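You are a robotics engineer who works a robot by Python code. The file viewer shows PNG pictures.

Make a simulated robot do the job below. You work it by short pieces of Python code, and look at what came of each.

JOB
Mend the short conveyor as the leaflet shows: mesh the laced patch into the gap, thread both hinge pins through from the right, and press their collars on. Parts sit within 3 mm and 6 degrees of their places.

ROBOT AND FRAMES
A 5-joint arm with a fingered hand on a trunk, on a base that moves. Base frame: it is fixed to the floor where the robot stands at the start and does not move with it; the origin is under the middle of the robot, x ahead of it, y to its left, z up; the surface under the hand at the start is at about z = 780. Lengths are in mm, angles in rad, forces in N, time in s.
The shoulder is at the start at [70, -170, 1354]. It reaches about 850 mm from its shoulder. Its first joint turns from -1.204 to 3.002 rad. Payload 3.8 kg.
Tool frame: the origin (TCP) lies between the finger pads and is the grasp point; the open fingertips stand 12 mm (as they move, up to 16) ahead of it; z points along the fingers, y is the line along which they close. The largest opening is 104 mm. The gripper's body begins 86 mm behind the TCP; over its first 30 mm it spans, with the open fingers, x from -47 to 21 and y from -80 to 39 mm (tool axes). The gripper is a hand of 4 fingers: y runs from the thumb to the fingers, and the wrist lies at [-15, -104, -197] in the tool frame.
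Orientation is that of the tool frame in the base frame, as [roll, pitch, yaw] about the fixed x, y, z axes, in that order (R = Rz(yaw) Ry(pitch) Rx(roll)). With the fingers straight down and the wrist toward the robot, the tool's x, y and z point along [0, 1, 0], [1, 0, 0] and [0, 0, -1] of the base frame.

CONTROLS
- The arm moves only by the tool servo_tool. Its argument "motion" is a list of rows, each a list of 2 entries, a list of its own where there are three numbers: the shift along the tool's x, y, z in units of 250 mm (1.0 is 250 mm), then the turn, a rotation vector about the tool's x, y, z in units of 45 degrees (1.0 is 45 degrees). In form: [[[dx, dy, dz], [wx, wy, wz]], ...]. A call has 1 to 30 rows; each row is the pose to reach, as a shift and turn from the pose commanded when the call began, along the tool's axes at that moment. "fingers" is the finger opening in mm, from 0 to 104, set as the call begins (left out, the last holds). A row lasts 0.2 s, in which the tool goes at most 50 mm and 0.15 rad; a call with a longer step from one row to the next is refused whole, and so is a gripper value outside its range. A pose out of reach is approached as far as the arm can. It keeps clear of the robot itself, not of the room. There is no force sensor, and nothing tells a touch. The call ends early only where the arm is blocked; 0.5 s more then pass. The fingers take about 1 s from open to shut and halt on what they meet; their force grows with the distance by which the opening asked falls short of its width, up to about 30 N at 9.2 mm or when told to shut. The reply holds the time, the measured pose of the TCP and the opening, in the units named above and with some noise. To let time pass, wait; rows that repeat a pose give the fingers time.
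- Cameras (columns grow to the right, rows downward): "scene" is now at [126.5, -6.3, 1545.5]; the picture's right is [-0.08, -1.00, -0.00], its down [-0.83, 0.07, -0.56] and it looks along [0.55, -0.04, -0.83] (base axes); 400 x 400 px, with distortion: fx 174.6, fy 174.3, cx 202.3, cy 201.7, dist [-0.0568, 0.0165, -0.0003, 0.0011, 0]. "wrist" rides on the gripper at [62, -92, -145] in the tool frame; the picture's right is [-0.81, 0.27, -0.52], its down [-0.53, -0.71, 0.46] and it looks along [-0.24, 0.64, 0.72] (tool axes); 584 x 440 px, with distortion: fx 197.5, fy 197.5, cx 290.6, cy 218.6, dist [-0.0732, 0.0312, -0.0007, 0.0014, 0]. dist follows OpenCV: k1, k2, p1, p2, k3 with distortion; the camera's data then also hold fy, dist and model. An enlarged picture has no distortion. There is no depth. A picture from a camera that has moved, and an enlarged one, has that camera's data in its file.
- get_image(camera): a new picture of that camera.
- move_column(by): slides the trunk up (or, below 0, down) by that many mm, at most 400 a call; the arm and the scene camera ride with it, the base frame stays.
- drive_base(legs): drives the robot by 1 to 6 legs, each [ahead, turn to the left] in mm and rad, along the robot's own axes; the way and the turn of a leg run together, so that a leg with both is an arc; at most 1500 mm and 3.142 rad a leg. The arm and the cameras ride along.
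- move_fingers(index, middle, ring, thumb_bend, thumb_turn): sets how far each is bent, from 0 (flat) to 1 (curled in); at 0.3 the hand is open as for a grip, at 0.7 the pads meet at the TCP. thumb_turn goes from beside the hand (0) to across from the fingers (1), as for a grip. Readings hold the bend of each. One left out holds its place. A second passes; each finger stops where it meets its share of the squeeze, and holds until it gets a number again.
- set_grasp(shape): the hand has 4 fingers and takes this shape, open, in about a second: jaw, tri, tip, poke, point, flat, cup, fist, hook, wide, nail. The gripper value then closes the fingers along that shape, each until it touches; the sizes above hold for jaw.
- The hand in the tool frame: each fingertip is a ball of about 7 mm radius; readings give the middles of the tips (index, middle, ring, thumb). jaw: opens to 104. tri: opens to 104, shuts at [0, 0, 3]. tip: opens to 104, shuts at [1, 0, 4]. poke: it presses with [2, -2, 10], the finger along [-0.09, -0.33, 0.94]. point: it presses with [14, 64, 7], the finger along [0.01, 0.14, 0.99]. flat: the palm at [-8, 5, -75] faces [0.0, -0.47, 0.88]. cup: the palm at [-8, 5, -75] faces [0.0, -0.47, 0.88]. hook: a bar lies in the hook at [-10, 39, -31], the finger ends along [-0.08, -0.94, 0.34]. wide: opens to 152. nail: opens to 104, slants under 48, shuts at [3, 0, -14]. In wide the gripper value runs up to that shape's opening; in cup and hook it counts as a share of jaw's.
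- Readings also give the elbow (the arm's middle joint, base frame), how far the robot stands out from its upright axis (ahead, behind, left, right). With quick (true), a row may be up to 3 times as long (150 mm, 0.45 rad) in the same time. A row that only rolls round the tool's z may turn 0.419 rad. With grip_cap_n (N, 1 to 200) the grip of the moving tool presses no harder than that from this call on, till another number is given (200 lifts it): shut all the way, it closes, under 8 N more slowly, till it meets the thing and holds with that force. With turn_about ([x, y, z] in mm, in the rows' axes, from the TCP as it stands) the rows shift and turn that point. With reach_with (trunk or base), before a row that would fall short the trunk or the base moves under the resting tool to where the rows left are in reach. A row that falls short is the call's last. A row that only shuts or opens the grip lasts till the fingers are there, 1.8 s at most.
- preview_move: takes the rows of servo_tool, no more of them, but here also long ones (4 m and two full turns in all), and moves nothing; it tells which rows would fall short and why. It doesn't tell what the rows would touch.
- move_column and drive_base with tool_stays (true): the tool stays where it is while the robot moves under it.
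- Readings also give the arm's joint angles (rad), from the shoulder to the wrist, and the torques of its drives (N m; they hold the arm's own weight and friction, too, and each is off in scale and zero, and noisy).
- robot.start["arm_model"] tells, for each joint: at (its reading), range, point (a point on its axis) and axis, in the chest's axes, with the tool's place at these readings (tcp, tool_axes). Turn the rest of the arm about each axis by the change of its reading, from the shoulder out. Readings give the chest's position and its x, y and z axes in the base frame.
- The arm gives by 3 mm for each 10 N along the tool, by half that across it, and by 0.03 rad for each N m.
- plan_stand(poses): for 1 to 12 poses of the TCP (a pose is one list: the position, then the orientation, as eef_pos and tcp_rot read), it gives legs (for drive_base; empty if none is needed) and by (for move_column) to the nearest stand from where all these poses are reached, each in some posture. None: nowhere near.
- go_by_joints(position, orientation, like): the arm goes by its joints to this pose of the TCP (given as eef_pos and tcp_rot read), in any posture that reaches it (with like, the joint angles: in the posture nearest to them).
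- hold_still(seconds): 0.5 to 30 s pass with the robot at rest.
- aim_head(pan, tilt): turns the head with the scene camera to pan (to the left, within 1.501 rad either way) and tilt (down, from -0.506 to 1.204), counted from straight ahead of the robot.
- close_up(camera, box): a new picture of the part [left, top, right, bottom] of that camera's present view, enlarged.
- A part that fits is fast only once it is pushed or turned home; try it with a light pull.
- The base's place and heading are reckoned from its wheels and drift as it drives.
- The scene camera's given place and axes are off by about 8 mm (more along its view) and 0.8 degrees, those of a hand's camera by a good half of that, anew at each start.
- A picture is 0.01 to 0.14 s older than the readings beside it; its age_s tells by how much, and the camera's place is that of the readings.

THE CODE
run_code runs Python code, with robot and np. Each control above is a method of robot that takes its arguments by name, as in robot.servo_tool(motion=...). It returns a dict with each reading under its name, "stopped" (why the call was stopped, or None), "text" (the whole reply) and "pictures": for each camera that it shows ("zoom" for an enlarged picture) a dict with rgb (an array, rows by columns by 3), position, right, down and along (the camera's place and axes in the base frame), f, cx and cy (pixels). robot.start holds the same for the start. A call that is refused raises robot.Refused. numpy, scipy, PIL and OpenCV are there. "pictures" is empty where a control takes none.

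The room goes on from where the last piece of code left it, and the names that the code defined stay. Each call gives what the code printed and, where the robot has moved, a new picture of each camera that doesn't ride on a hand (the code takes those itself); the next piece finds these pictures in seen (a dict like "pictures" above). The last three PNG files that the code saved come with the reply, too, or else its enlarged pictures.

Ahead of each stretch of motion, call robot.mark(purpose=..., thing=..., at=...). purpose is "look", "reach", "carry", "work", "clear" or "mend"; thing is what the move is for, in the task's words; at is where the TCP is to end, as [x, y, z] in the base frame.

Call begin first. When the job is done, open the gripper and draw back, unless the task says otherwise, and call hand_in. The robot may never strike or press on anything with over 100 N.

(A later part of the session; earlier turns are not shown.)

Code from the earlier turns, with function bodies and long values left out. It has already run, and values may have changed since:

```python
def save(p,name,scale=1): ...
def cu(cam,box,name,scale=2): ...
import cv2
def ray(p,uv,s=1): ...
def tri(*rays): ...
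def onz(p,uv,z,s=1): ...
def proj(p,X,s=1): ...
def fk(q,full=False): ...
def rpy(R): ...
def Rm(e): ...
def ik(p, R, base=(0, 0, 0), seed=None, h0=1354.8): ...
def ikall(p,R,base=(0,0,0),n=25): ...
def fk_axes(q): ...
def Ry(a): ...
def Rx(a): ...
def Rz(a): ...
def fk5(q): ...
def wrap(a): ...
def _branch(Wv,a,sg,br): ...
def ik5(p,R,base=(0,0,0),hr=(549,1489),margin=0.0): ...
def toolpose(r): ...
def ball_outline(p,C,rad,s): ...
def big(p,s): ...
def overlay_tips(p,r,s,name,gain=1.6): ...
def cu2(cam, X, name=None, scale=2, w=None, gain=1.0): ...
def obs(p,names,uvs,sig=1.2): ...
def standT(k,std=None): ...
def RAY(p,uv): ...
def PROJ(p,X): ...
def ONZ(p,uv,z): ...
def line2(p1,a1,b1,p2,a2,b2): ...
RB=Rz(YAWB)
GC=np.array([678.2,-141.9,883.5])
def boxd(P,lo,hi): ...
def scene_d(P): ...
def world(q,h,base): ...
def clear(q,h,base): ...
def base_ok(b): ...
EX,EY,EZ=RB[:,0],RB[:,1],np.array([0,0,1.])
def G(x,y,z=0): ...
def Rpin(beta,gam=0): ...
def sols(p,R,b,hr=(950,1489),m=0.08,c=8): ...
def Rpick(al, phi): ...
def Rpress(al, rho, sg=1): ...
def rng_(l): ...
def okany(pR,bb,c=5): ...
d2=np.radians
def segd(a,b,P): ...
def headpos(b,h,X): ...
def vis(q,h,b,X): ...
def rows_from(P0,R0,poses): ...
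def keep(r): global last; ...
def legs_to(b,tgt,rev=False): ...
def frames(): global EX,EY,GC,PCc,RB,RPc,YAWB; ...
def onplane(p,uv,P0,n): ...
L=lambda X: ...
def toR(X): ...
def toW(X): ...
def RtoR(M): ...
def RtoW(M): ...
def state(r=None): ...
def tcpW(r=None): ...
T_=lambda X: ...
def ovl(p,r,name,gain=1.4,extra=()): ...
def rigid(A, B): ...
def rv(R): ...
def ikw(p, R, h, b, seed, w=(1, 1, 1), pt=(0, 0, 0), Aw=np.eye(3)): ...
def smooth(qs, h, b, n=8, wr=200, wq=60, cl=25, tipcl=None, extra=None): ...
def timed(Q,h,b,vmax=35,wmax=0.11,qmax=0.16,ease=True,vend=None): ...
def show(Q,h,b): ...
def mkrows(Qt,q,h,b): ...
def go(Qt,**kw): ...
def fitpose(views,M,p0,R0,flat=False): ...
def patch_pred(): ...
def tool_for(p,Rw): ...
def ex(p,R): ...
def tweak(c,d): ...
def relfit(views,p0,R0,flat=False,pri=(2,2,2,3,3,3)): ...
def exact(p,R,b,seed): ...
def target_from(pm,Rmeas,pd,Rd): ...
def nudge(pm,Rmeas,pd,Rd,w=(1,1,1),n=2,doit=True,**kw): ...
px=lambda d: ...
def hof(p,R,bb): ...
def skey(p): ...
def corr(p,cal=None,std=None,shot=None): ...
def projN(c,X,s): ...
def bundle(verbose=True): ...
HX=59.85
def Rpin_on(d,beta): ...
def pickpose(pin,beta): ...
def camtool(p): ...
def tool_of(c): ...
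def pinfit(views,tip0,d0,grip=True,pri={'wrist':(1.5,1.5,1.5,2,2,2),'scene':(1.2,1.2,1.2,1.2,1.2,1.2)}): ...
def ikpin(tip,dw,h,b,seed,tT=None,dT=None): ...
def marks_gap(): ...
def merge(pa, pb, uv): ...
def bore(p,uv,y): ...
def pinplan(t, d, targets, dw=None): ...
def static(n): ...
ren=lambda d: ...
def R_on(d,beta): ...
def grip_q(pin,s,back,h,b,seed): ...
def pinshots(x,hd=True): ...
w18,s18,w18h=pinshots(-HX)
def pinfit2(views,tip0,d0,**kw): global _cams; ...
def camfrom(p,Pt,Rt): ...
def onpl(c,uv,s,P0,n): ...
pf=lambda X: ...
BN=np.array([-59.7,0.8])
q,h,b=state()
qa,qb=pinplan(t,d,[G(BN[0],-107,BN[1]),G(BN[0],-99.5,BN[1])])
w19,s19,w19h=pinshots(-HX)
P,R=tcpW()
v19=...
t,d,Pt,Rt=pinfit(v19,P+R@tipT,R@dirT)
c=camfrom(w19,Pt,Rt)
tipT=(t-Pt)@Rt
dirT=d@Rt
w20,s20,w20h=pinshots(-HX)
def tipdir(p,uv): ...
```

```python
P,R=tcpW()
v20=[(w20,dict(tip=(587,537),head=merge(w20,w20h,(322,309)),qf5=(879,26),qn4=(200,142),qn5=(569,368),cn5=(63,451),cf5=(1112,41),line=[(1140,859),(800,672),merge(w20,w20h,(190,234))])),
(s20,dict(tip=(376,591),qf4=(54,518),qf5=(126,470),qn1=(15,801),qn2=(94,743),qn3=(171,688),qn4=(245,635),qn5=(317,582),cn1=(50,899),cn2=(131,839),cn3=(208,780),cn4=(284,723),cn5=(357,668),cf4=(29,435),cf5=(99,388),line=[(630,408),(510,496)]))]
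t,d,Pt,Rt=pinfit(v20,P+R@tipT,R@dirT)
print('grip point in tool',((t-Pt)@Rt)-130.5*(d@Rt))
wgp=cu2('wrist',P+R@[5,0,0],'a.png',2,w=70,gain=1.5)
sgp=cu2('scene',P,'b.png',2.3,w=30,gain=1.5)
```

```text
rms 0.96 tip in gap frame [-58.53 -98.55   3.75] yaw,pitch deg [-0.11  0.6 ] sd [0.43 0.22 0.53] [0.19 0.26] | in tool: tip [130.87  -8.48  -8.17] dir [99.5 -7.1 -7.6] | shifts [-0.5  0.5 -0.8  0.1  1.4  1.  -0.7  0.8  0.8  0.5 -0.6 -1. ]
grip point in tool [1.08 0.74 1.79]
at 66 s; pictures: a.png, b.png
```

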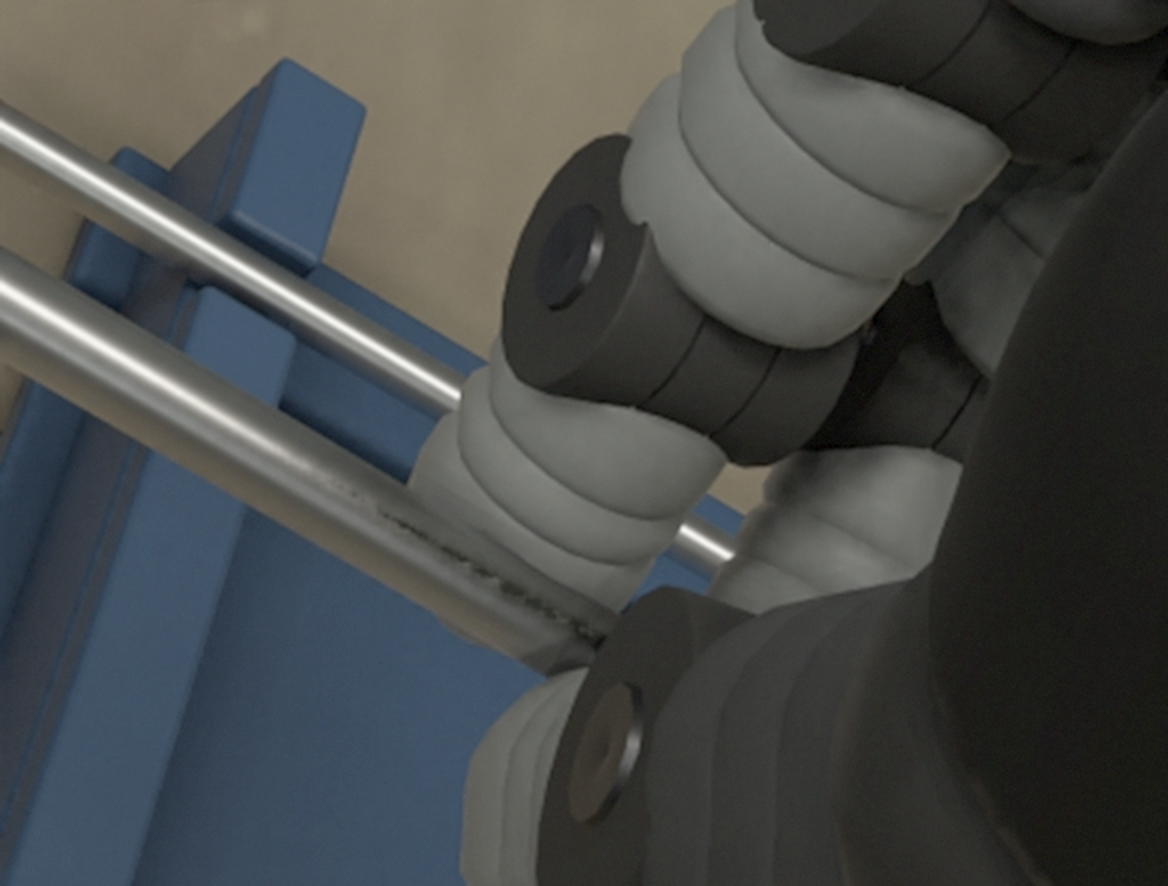

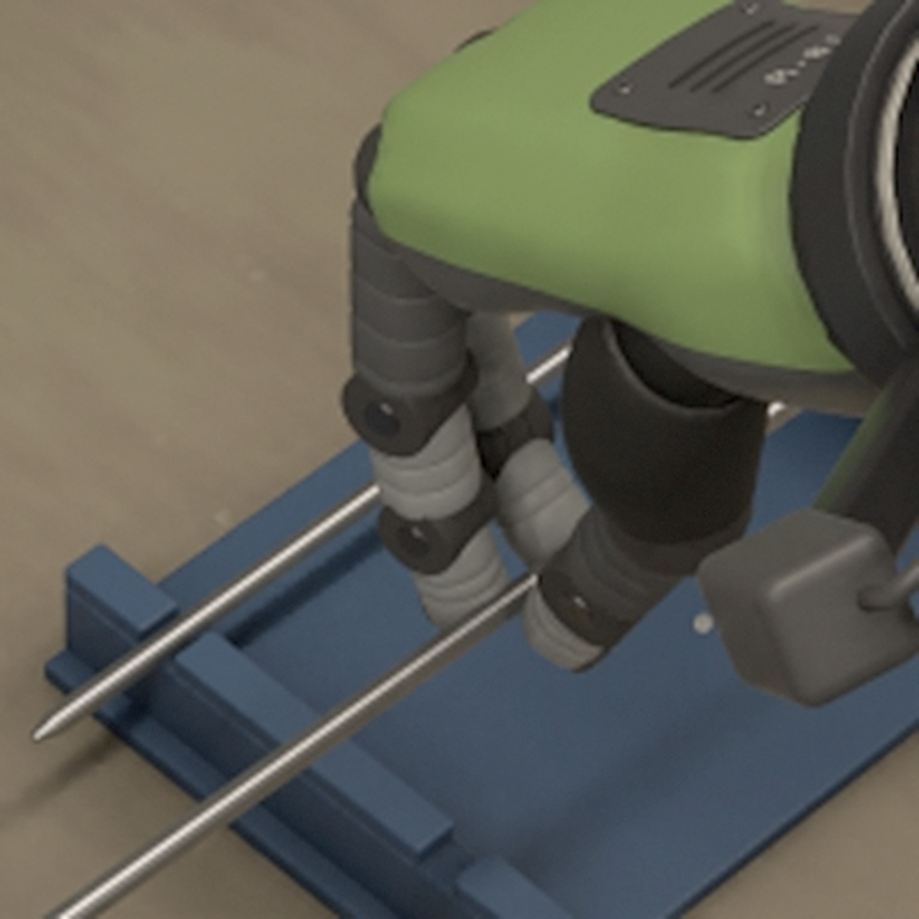

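```python
tipT=(t-Pt)@Rt;dirT=d@Rt
Qp=pinplan(t,d,[G(BN[0],y,BN[1]) for y in (-98,-94.5,-89.3)])
robot.mark(purpose='work',thing='first hinge pin',at=list(map(float,toR(G(-HX,-122)))))
r=go(Qp);print(last['fingertips'])
w21,s21,w21h=pinshots(-HX)
```

```text
[-59.7 -98.    0.8] e 0.00 beta 5.6 [-0.81  1.4   1.5  -0.19  1.58]
    [-59.7 -94.5   0.8] e 0.00 beta 5.6 [-0.81  1.4   1.51 -0.2   1.58]
    [-59.7 -89.3   0.8] e 0.00 beta 5.6 [-0.81  1.4   1.53 -0.22  1.58]
stopped None t 66.4 eef [586.7, -361.0, 890.6] [3.041, 0.069, 1.469] gap 0.0 q [-0.813, 1.405, 0.0, 1.534, 0.0, -0.225, 1.585] base [116.0, 133.2, 0.212] chest [117.2, 132.2, 1346.4]
joint error [-0.8  2.7  1.1 -4.4  3.3] mrad; model tcp [ 605.67 -361.18  890.79] read [ 605.68 -361.38  890.6 ] aim [ 605.15 -360.78  890.19]
[[10.2, 6.3, 3.6], [-9.0, 7.9, 3.4], [-24.4, -4.4, -66.3], [0.6, -7.0, 2.5]]
{'qf5': [888, 56], 'qn4': [251, 179], 'qn5': [608, 406], 'cn5': [133, 492], 'cf5': [1110, 70]}
{'qf3': [5, 553], 'qf4': [80, 503], 'qf5': [153, 455], 'qn1': [41, 787], 'qn2': [121, 730], 'qn3': [198, 675], 'qn4': [272, 621], 'qn5': [345, 569], 'cn1': [76, 886], 'cn2': [157, 825], 'cn3': [235, 767], 'cn4': [311, 710], 'cn5': [384, 655], 'cf4': [56, 419], 'cf5': [127, 373]}
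at 66 s; pictures: scene, a.png, b.png, c.png
```

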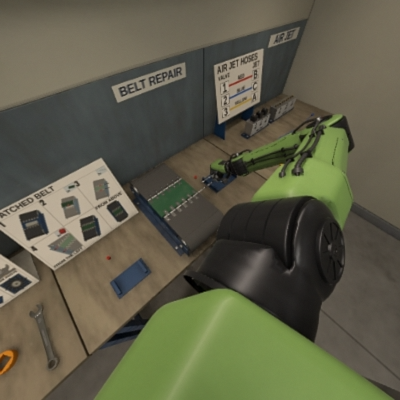

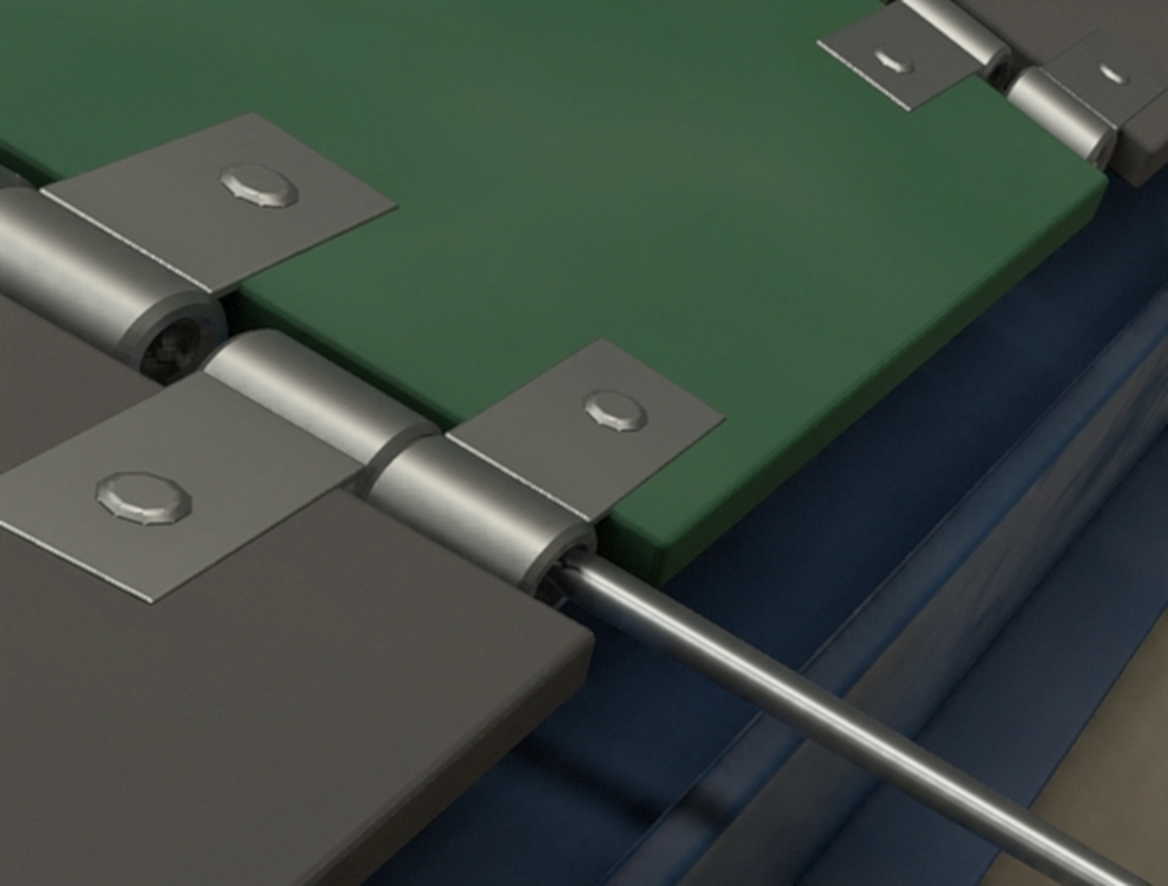

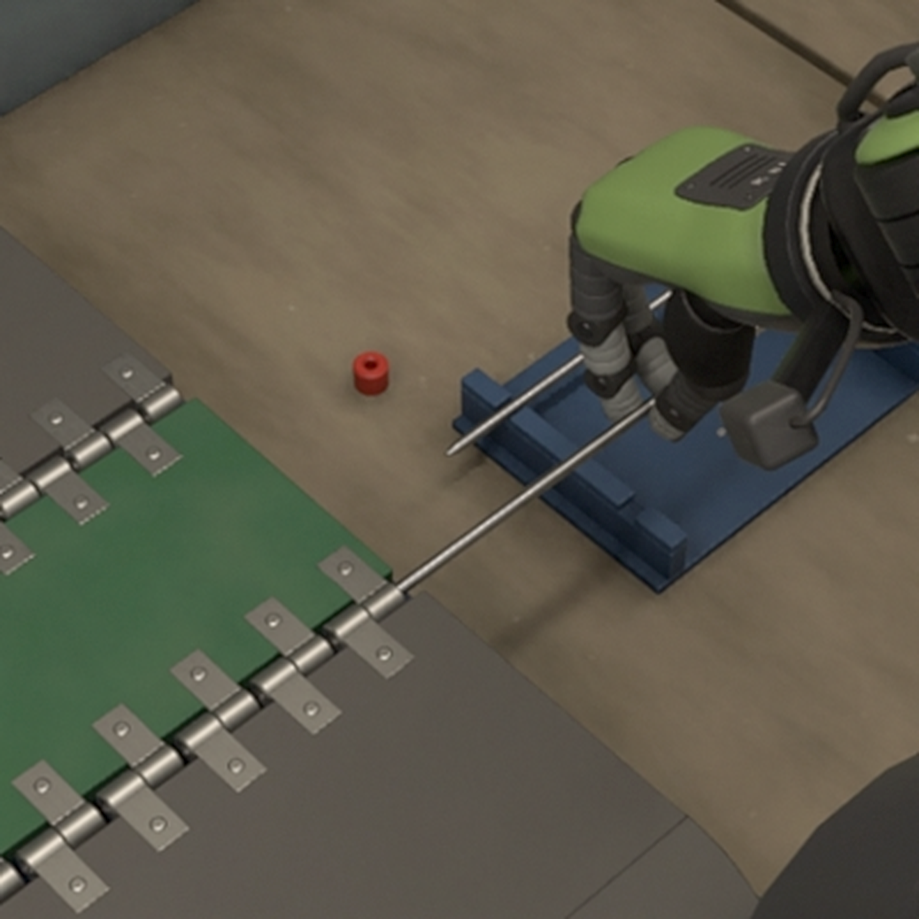

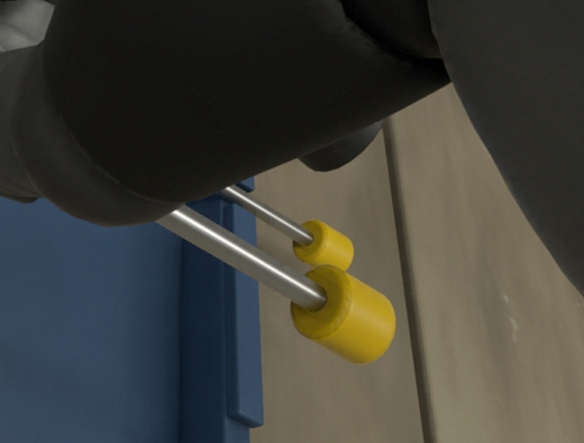

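```python
GP=np.array([0.6,0.3,1.8])
def headpix():
    # centre of the held pin's yellow head in wrist camera angles (mrad)
    p=robot.close_up(camera='wrist',box=[300,300,397,373])['pictures']['zoom'];a=p['rgb'].astype(int)
    m=((a[...,0]>70)&(a[...,0]-a[...,2]>0.6*a[...,0])&(a[...,1]>0.6*a[...,0])).astype(np.uint8);n,lab,stt,cen=cv2.connectedComponentsWithStats(m)
    if n<2: return None
    k=1+np.argmax(stt[1:,4]);x,y,w,hh,ar=stt[k];return np.round([(x+w-p['cx'])/p['f']*1000,(y+hh-p['cy'])/p['f']*1000,ar],1)
def advance(dys,xz,off=None,**kw):
    q,h,b=state();P,R=world(q,h,b)[:2];g=(P+R@GP-GC)@RB;Pr,Rr=tcpW();print('grip point model',g,'read',(Pr+Rr@GP-GC)@RB)
    out=[];sd=q
    for i,dy in enumerate(dys):
        f=(i+1)/len(dys);X=G(g[0]+f*xz[0],g[1]+dy,g[2]+f*xz[1]);sd,e,be=ikpin(X,EY,h,b,sd,GP,EY@R);out.append(sd)
    print('end e %.2f beta %.1f'%(e,be));return go(np.array(out),**kw)
print(headpix());r=advance([3,7,11,13],(0,0));print(headpix(),last['fingertips'])
w22=cu2('wrist',G(-HX,-85),'a.png',1.5,w=170,gain=1.25)
```

```text
[377.1 418.3  12. ]
grip point model [ -59.82 -219.75    1.  ] read [ -59.8  -219.95    0.81]
end e 0.00 beta 5.8
stopped None t 67.5 eef [585.6, -347.5, 889.6] [3.037, 0.06, 1.471] gap 0.0 q [-0.806, 1.393, 0.0, 1.574, 0.0, -0.26, 1.576] base [116.0, 133.2, 0.212] chest [116.8, 132.1, 1346.5]
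joint error [ 0.7 -4.3 -4.3 10.3 -0.4] mrad; model tcp [ 604.76 -347.91  889.81] read [ 604.72 -347.87  889.6 ] aim [ 606.07 -348.19  890.78]
[381.6 420.1  46. ] [[10.2, 6.3, 3.6], [-9.0, 7.9, 3.4], [-24.4, -4.4, -66.3], [0.6, -7.0, 2.5]]
at 68 s; pictures: scene, a.png
```

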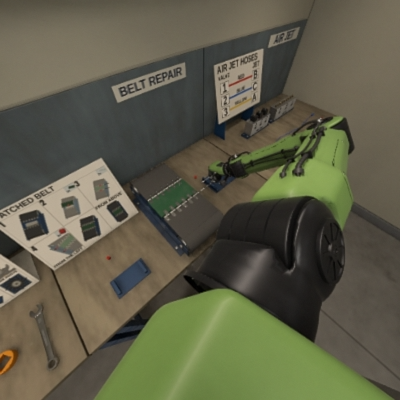

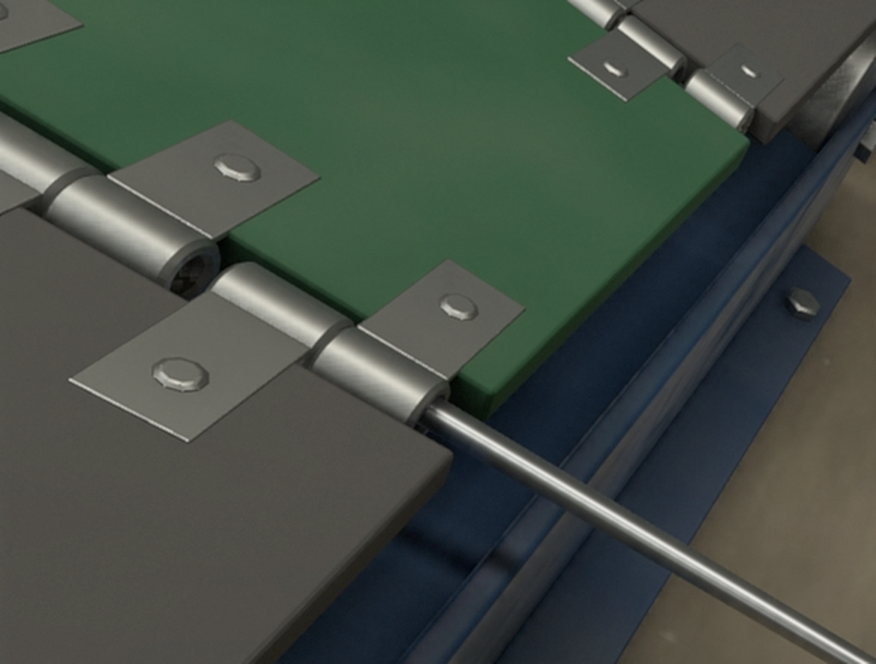

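```python
def headpix(p=None):
    if p is None: p=robot.close_up(camera='wrist',box=[310,255,407,328])['pictures']['zoom']
    a=cv2.GaussianBlur(p['rgb'],(0,0),1.2).astype(float)
    m=((a[...,0]>45)&(a[...,2]<0.4*a[...,0])&(a[...,1]>0.6*a[...,0])).astype(np.uint8);n,lab,stt,cen=cv2.connectedComponentsWithStats(m)
    if n<2: return None
    k=1+np.argmax(stt[1:,4]);x,y,w,hh,ar=stt[k];return np.round([(x+w-p['cx'])/p['f']*1000,(y+hh-p['cy'])/p['f']*1000,ar/p['f']**2*1e6],1)
print(headpix(w19h),headpix(w20h),headpix(w21h),headpix())
```

```text
[ 402.8  406.5 6463.5] [ 402.7  419.7 6841.6] [ 403.2  418.7 6613.7] [ 403.6  420.  6467.2]
at 68 s; pictures: 262_zoom.png
```

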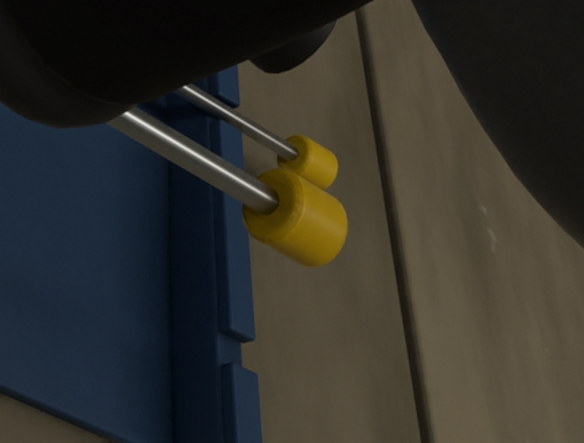

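```python
def gnow():
    q,h,b=state();P,R=world(q,h,b)[:2];Pr,Rr=tcpW();return ((P+R@GP+Pr+Rr@GP)/2-GC)@RB
def thread(xz,stops):
    h0=headpix()
    for ye in stops:
        g=gnow();D=ye-g[1];n=max(2,int(np.ceil(D/6.5)));tt=np.linspace(0,1,n+1)[1:]
        r=advance(list(D*tt),(np.clip(xz[0]-g[0],-1.5,1.5),np.clip(xz[1]-g[2],-1.5,1.5)))
        h1=headpix();print('  head',h1,'tips',last['fingertips'],'grip',gnow())
        if r is None or r['stopped'] or h1 is None or abs(h1[0]-h0[0])>10: print('SLIP or stop');break
thread((-59.8,0.8),[-182,-123])
w23=cu2('wrist',G(-HX,-70),'a.png',2,w=300,gain=1.25)
s23=cu2('scene',G(-HX,-80),'b.png',2.3,gain=1.25)
```

```text
grip point model [ -61.14 -206.5     0.03] read [ -61.18 -206.46   -0.18]
end e 0.00 beta 6.9
stopped None t 68.8 eef [588.9, -324.7, 892.1] [3.015, 0.062, 1.469] gap 0.0 q [-0.773, 1.356, 0.0, 1.649, 0.0, -0.342, 1.531] base [116.0, 133.2, 0.212] chest [117.4, 131.5, 1347.2]
joint error [ 2.6 -0.8 -3.3  1.6 -4.3] mrad; model tcp [ 608.29 -325.27  891.76] read [ 608.25 -325.11  892.1 ] aim [ 606.84 -323.48  890.68]
  head [ 428.2  407.6 5602.9] tips [[10.2, 6.3, 3.6], [-9.0, 7.9, 3.4], [-24.4, -4.4, -66.3], [0.6, -7.0, 2.5]] grip [ -58.3  -183.68    2.16]
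SLIP or stop
at 69 s; pictures: scene, a.png, b.png
```

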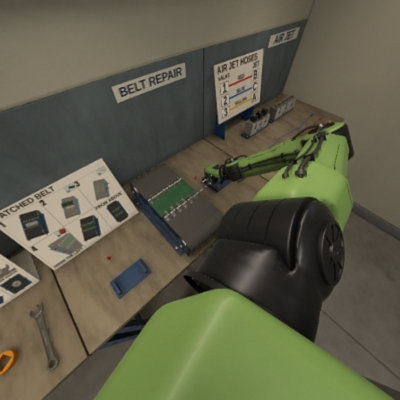

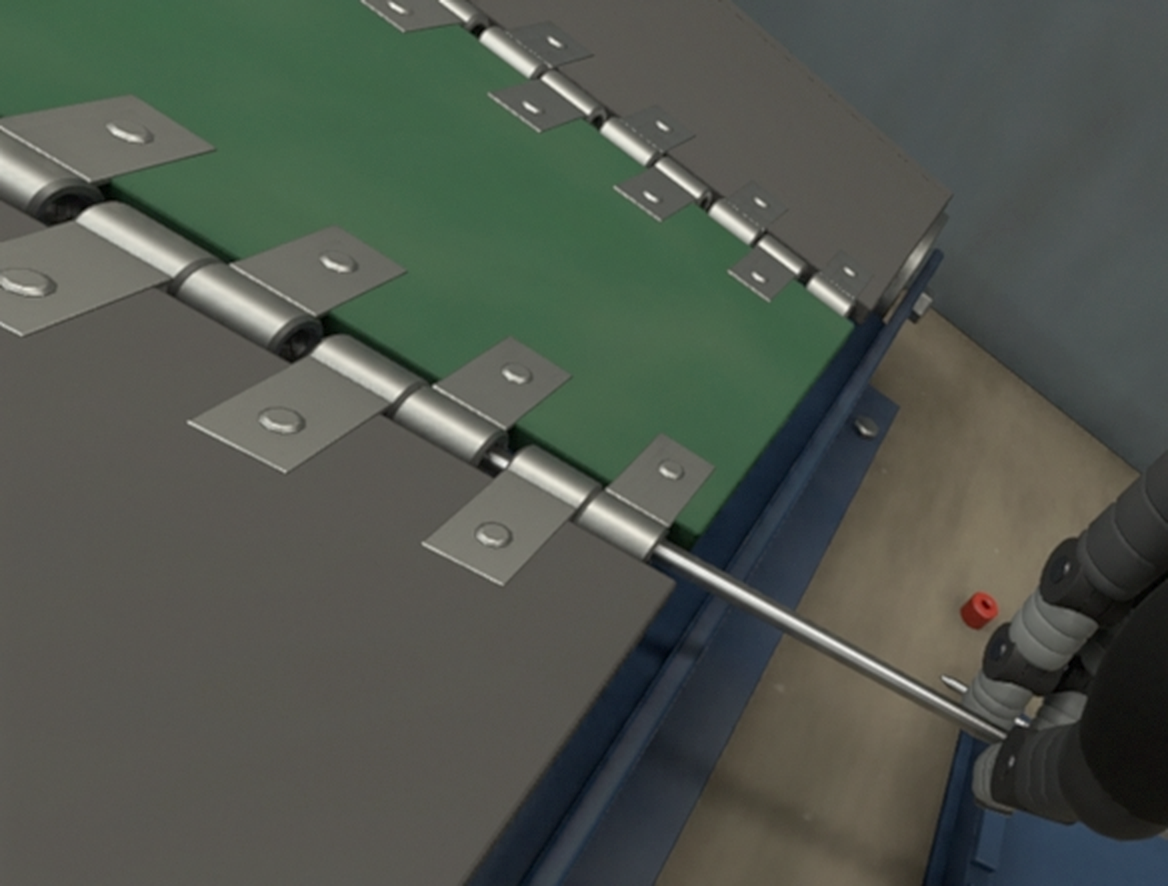

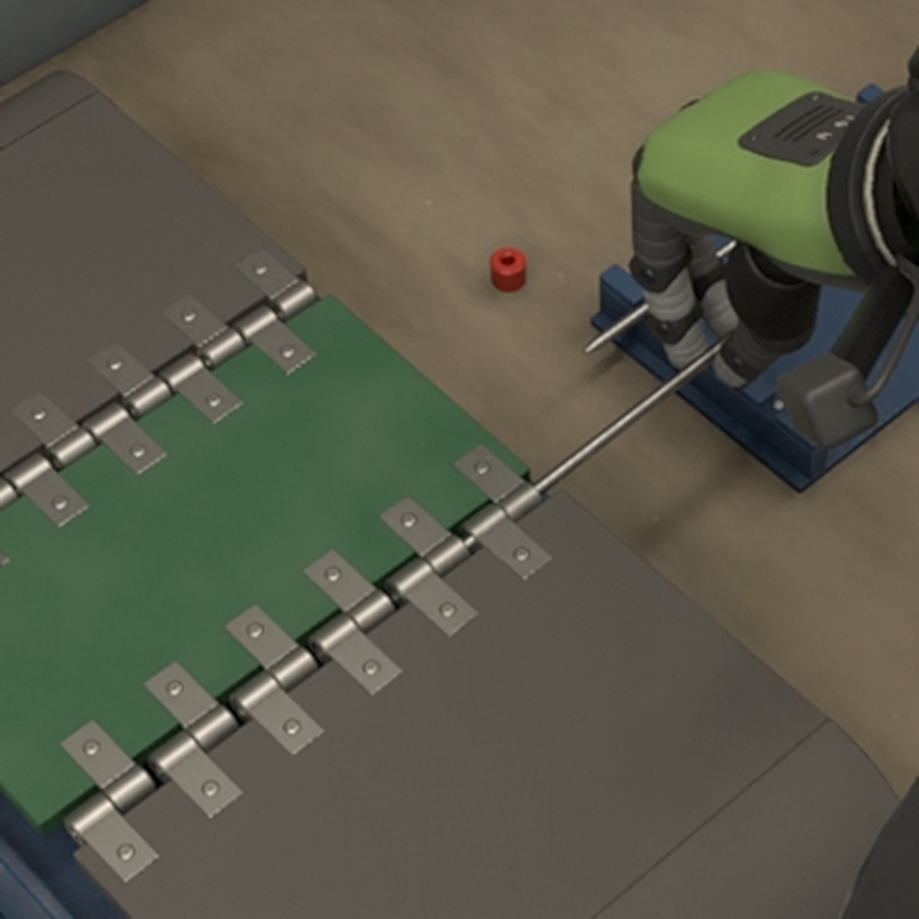

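```python
print(headpix())
```

```text
[ 428.2  407.6 5651.8]
at 69 s; pictures: 272_zoom.png
```

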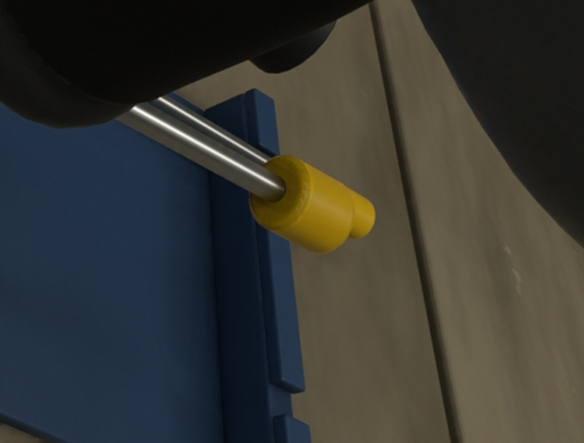

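```python
g=gnow();D=-124-g[1];dys=list(D*np.array([.07,.16,.27,.38,.49,.6,.71,.82,.92,1.0]))
r=advance(dys,(-1.3,-1.2));print(headpix(),last['fingertips'],gnow())
w24=cu2('wrist',G(-HX,-60),'a.png',2,w=330,gain=1.25)
s24=cu2('scene',G(-HX,-80),'b.png',2.3,gain=1.25)
```

```text
grip point model [ -58.27 -183.76    1.99] read [ -58.32 -183.6     2.33]
end e 0.00 beta 10.2
stopped None t 71.1 eef [586.3, -262.6, 889.8] [2.963, 0.06, 1.467] gap 0.0 q [-0.67, 1.189, 0.0, 1.82, 0.0, -0.539, 1.346] base [116.1, 133.2, 0.212] chest [117.7, 132.1, 1345.5]
joint error [-6.3  3.8  7.1 -8.6  2.2] mrad; model tcp [ 606.89 -264.46  888.57] read [ 606.28 -262.98  889.8 ] aim [ 608.75 -265.57  890.52]
[ 403.6  421.7 4830.1] [[9.1, 7.1, 3.8], [-8.1, 8.0, 3.8], [-24.4, -4.4, -66.3], [0.6, -7.0, 2.5]] [ -61.81 -122.3    -0.55]
at 71 s; pictures: scene, a.png, b.png
```

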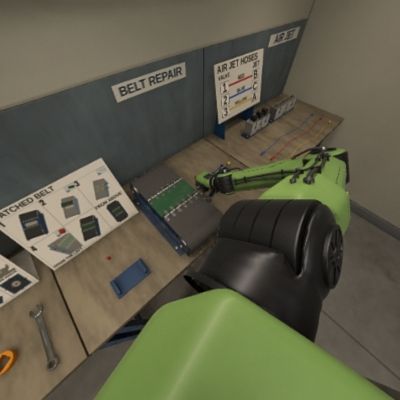

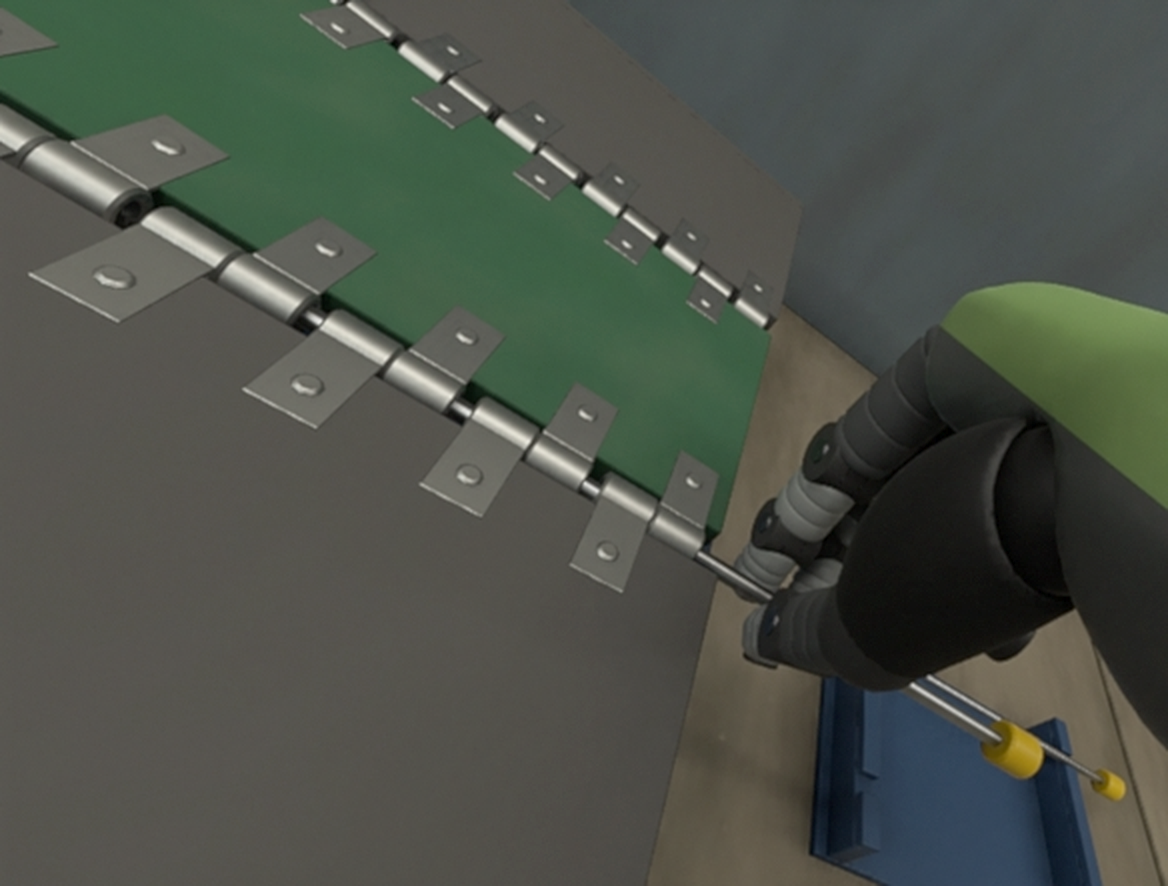

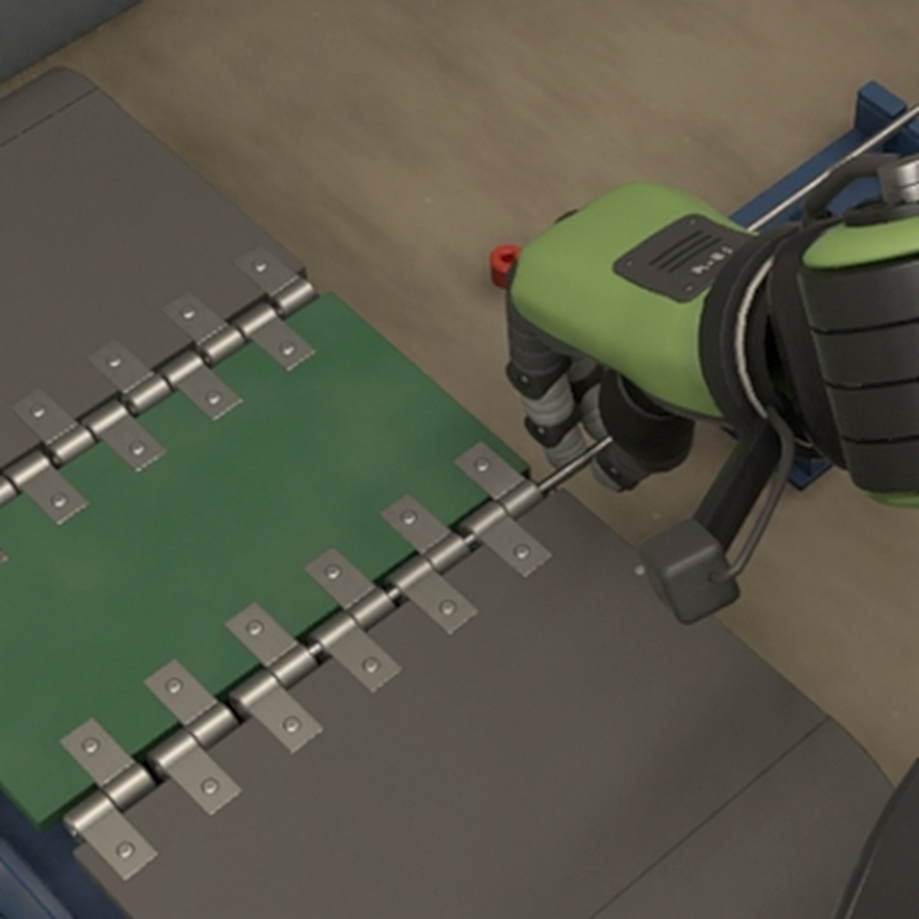

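```python
BALL=np.array([8.5,3.0,3.3])
def Rpush(beta,gam): return Rpin(d2(beta))@Ry(d2(gam))
print(Rpush(8,20)[:,2]@RB)
def path_pts(pts,Rs,pt,w=(1,.15,1)):
    q,h,b=state();out=[];sd=q
    for X,Rw in zip(pts,Rs):
        sd,e,dr=ikw(X,Rw,h,b,sd,w=w,pt=pt,Aw=RB);out.append(sd);R=world(sd,h,b)[1];print(((X-GC)@RB).round(1),'e %.2f'%e,'z',R[:,2]@RB,'y',R[:,1]@RB,sd,np.round(clear(sd,h,b)))
    return np.array(out)
ys=[-128,-150,-180,-210,-230,-238];gs=[-4,0,6,12,17,18]
Qb=path_pts([G(-60.5,y,0.5) for y in ys],[Rpush(8,g_) for g_ in gs],np.array([8.5,0,3.3]))
Qf=path_pts([G(-59.8,y,0.3) for y in (-238,-200,-160,-120)],[Rpush(8,18)]*4,BALL)
```

```text
[ 0.13  0.34 -0.93]
[ -60.5 -128.     0.5] e 0.00 z [ 0.15 -0.07 -0.99] y [0.99 0.   0.15] [-0.73  1.29  1.77 -0.43  1.4 ] [ 40. 130. 290.]
[ -60.5 -150.     0.5] e 0.00 z [ 0.11 -0.   -0.99] y [0.99 0.   0.11] [-0.79  1.38  1.67 -0.26  1.55] [ 58. 143. 300.]
[ -60.5 -180.     0.5] e 0.00 z [ 0.11  0.1  -0.99] y [0.99 0.   0.11] [-0.8   1.38  1.49  0.01  1.61] [ 86. 164. 300.]
[ -60.5 -210.     0.5] e 0.00 z [ 0.2   0.21 -0.96] y [ 0.98 -0.    0.2 ] [-0.7   1.27  1.27  0.29  1.54] [118. 182. 289.]
[ -60.5 -230.     0.5] e 0.00 z [ 0.33  0.29 -0.9 ] y [ 0.94 -0.01  0.34] [-0.55  1.14  1.05  0.56  1.44] [124. 189. 273.]
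[ -60.5 -238.     0.5] e 0.01 z [ 0.38  0.3  -0.88] y [ 0.92 -0.01  0.39] [-0.5   1.09  0.96  0.65  1.4 ] [121. 179. 267.]
[ -59.8 -238.     0.3] e 0.01 z [ 0.37  0.3  -0.88] y [ 0.92 -0.01  0.39] [-0.5   1.1   0.96  0.65  1.4 ] [120. 178. 267.]
[ -59.8 -200.     0.3] e 0.00 z [ 0.26  0.31 -0.92] y [ 0.96 -0.    0.27] [-0.63  1.18  1.19  0.44  1.51] [111. 177. 279.]
[ -59.8 -160.     0.3] e 0.00 z [ 0.2   0.31 -0.93] y [ 0.98 -0.    0.21] [-0.69  1.24  1.37  0.27  1.58] [ 75. 155. 286.]
[ -59.8 -120.     0.3] e 0.00 z [ 0.18  0.31 -0.93] y [ 0.98 -0.    0.19] [-0.71  1.24  1.52  0.13  1.58] [ 42. 132. 286.]
at 71 s; pictures: none, as the robot has not moved
```

```python
q,h,b=state()
Qt=timed(np.vstack([q,Qb]),h,b,vmax=25,wmax=0.09);Qt=np.vstack([q,Qt])
robot.mark(purpose='reach',thing='head of the first hinge pin',at=list(map(float,toR(G(-HX,-246)))))
r=go(Qt,fingers=32);print(last['fingertips'])
P,R=tcpW()
w25=cu2('wrist',G(-HX,-190),'a.png',2,w=220,gain=1.25)
s25=cu2('scene',G(-HX,-170),'b.png',2.3,gain=1.25)
ovl(w25,last,'a.png',1.25,[G(-59.8,y,0.8) for y in(-130,-160,-190,-208,-222,-238)]);ovl(s25,last,'b.png',1.25,[G(-59.8,y,0.8) for y in(-130,-160,-190,-208,-222,-238)])
```

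```text
stopped None t 75.0 eef [586.1, -387.7, 889.0] [2.716, -0.281, 1.661] gap 29.0 q [-0.496, 1.093, 0.0, 0.963, 0.0, 0.642, 1.395] base [116.0, 133.2, 0.212] chest [117.1, 132.5, 1346.1]
joint error [ 2.6 -1.9  2.8 -5.3 -0.4] mrad; model tcp [ 604.97 -386.79  889.38] read [ 604.81 -388.08  889.  ] aim [ 604.35 -388.06  889.03]
[[8.3, 23.3, 4.9], [-7.6, 22.7, 4.4], [-25.3, -7.4, -56.2], [-1.3, -24.4, 2.9]]
at 75 s; pictures: scene, a.png, b.png
```

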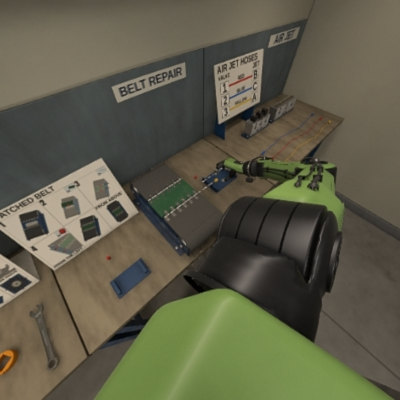

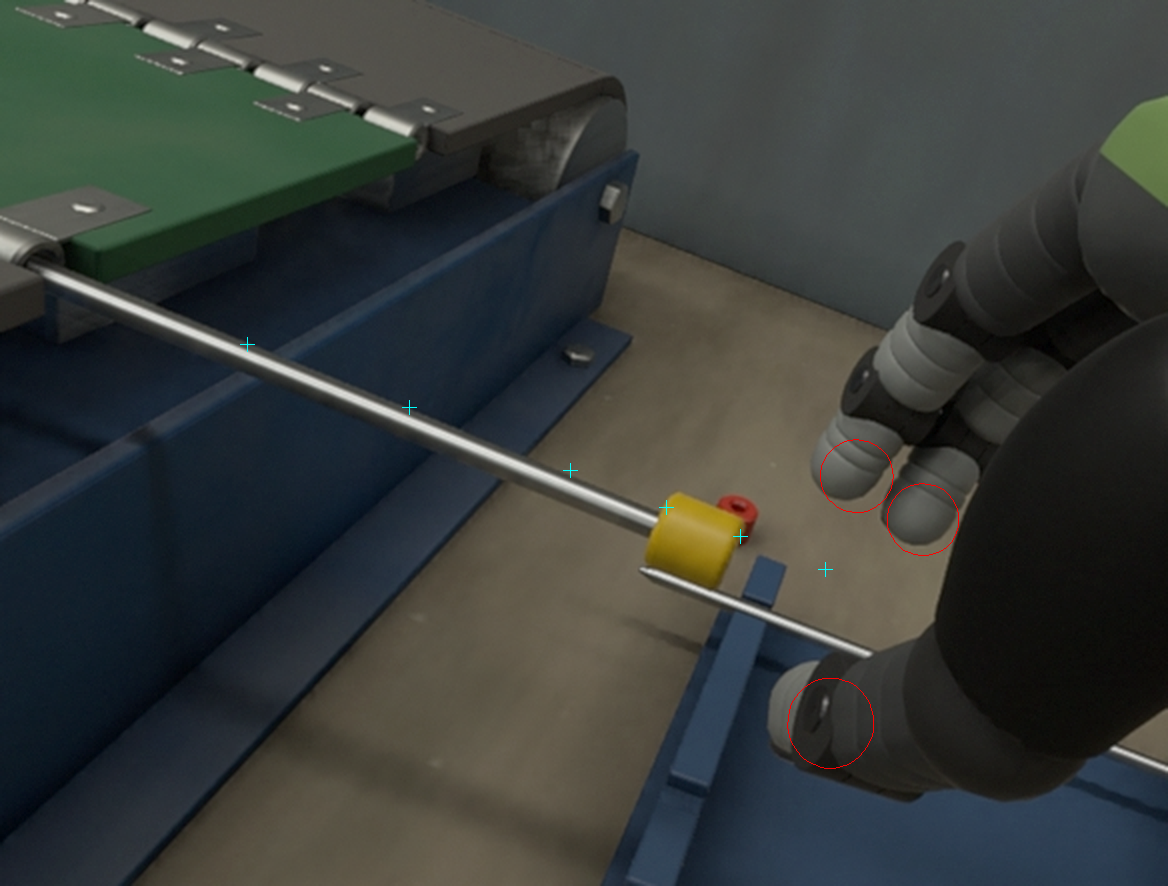

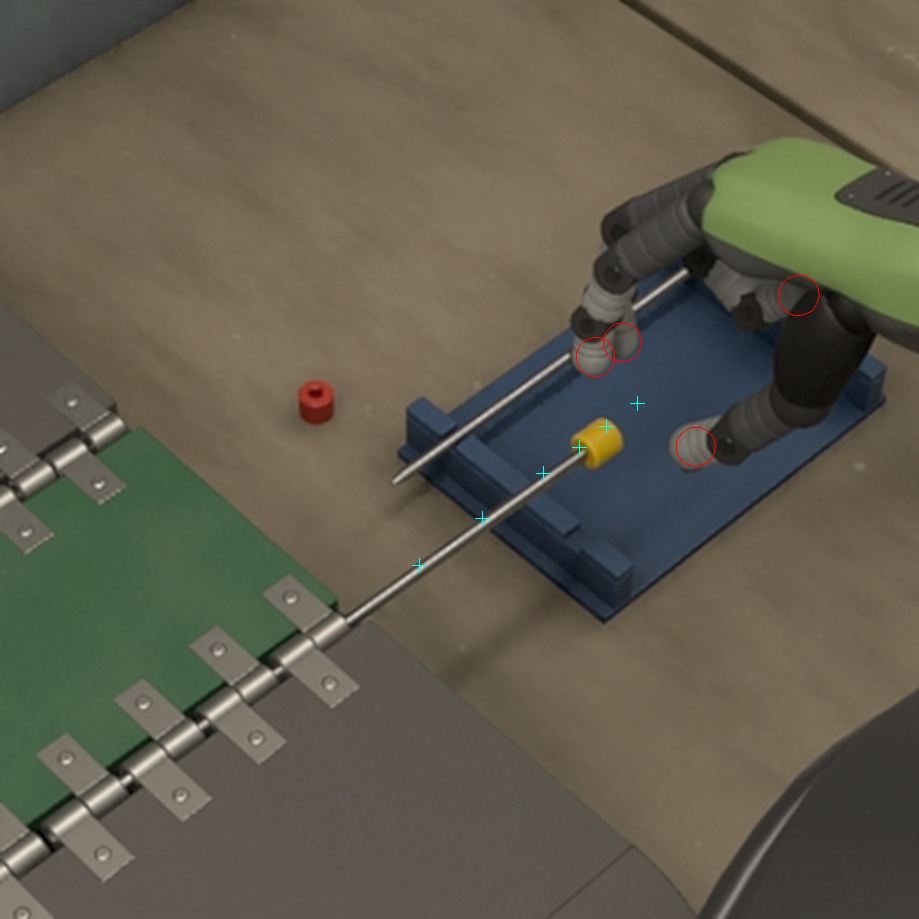

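```python
BALL=np.array([9.5,4.5,3.3])
robot.mark(purpose='work',thing='first hinge pin',at=list(map(float,toR(G(-HX,-130)))))
pts=[G(-60.0,y,z) for y,z in((-238,-1),(-236,-1.8),(-232,-2),(-227,-1.6),(-221,-1),(-214,-0.5),(-206,-0.2),(-198,0),(-190,0),(-185,0))]
Qf=path_pts(pts,[Rpush(8,18)]*len(pts),BALL)
r=go(Qf,fingers=0,grip_cap_n=10);print(last['fingertips'])
w26=cu2('wrist',G(-HX,-130),'a.png',2,w=240,gain=1.25)
s26=cu2('scene',G(-HX,-60),'b.png',2.3,w=80,gain=1.25)
```

```text
[ -60. -238.   -1.] e 0.01 z [ 0.39  0.3  -0.87] y [ 0.91 -0.01  0.4 ] [-0.49  1.08  0.94  0.67  1.38] [117. 173. 264.]
[ -60.  -236.    -1.8] e 0.01 z [ 0.39  0.3  -0.87] y [ 0.92 -0.01  0.4 ] [-0.49  1.08  0.95  0.66  1.38] [116. 173. 264.]
[ -60. -232.   -2.] e 0.01 z [ 0.37  0.3  -0.88] y [ 0.92 -0.01  0.39] [-0.51  1.09  0.98  0.63  1.39] [117. 175. 265.]
[ -60.  -227.    -1.6] e 0.01 z [ 0.35  0.3  -0.89] y [ 0.93 -0.01  0.37] [-0.53  1.1   1.01  0.6   1.41] [118. 179. 268.]
[ -60. -221.   -1.] e 0.01 z [ 0.33  0.3  -0.89] y [ 0.94 -0.01  0.34] [-0.55  1.12  1.06  0.56  1.43] [120. 184. 271.]
[ -60.  -214.    -0.5] e 0.00 z [ 0.3  0.3 -0.9] y [ 0.95 -0.    0.32] [-0.58  1.14  1.1   0.52  1.46] [122. 183. 273.]
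[ -60.  -206.    -0.2] e 0.00 z [ 0.28  0.3  -0.91] y [ 0.96 -0.    0.29] [-0.61  1.16  1.15  0.48  1.48] [116. 179. 276.]
[ -60. -198.    0.] e 0.00 z [ 0.26  0.31 -0.92] y [ 0.96 -0.    0.27] [-0.63  1.18  1.19  0.44  1.5 ] [110. 175. 278.]
[ -60. -190.    0.] e 0.00 z [ 0.24  0.31 -0.92] y [ 0.97 -0.    0.26] [-0.65  1.19  1.23  0.4   1.52] [103. 171. 280.]
[ -60. -185.    0.] e 0.00 z [ 0.23  0.31 -0.92] y [ 0.97 -0.    0.25] [-0.66  1.2   1.26  0.38  1.53] [ 98. 168. 281.]
stopped None t 77.5 eef [582.2, -336.9, 887.7] [2.877, -0.302, 1.624] gap 0.0 q [-0.649, 1.19, 0.0, 1.253, 0.0, 0.38, 1.524] base [116.0, 133.2, 0.212] chest [116.6, 133.4, 1347.9]
joint error [  6.1 -11.   -4.6   0.1  -8. ] mrad; model tcp [ 601.22 -335.33  886.73] read [ 601.43 -337.24  887.7 ] aim [ 602.35 -335.92  887.1 ]
[[8.0, 2.2, 4.0], [-7.7, 2.0, 3.6], [-24.9, -6.0, -62.7], [-0.5, -5.3, 2.0]]
at 77 s; pictures: scene, a.png, b.png
```

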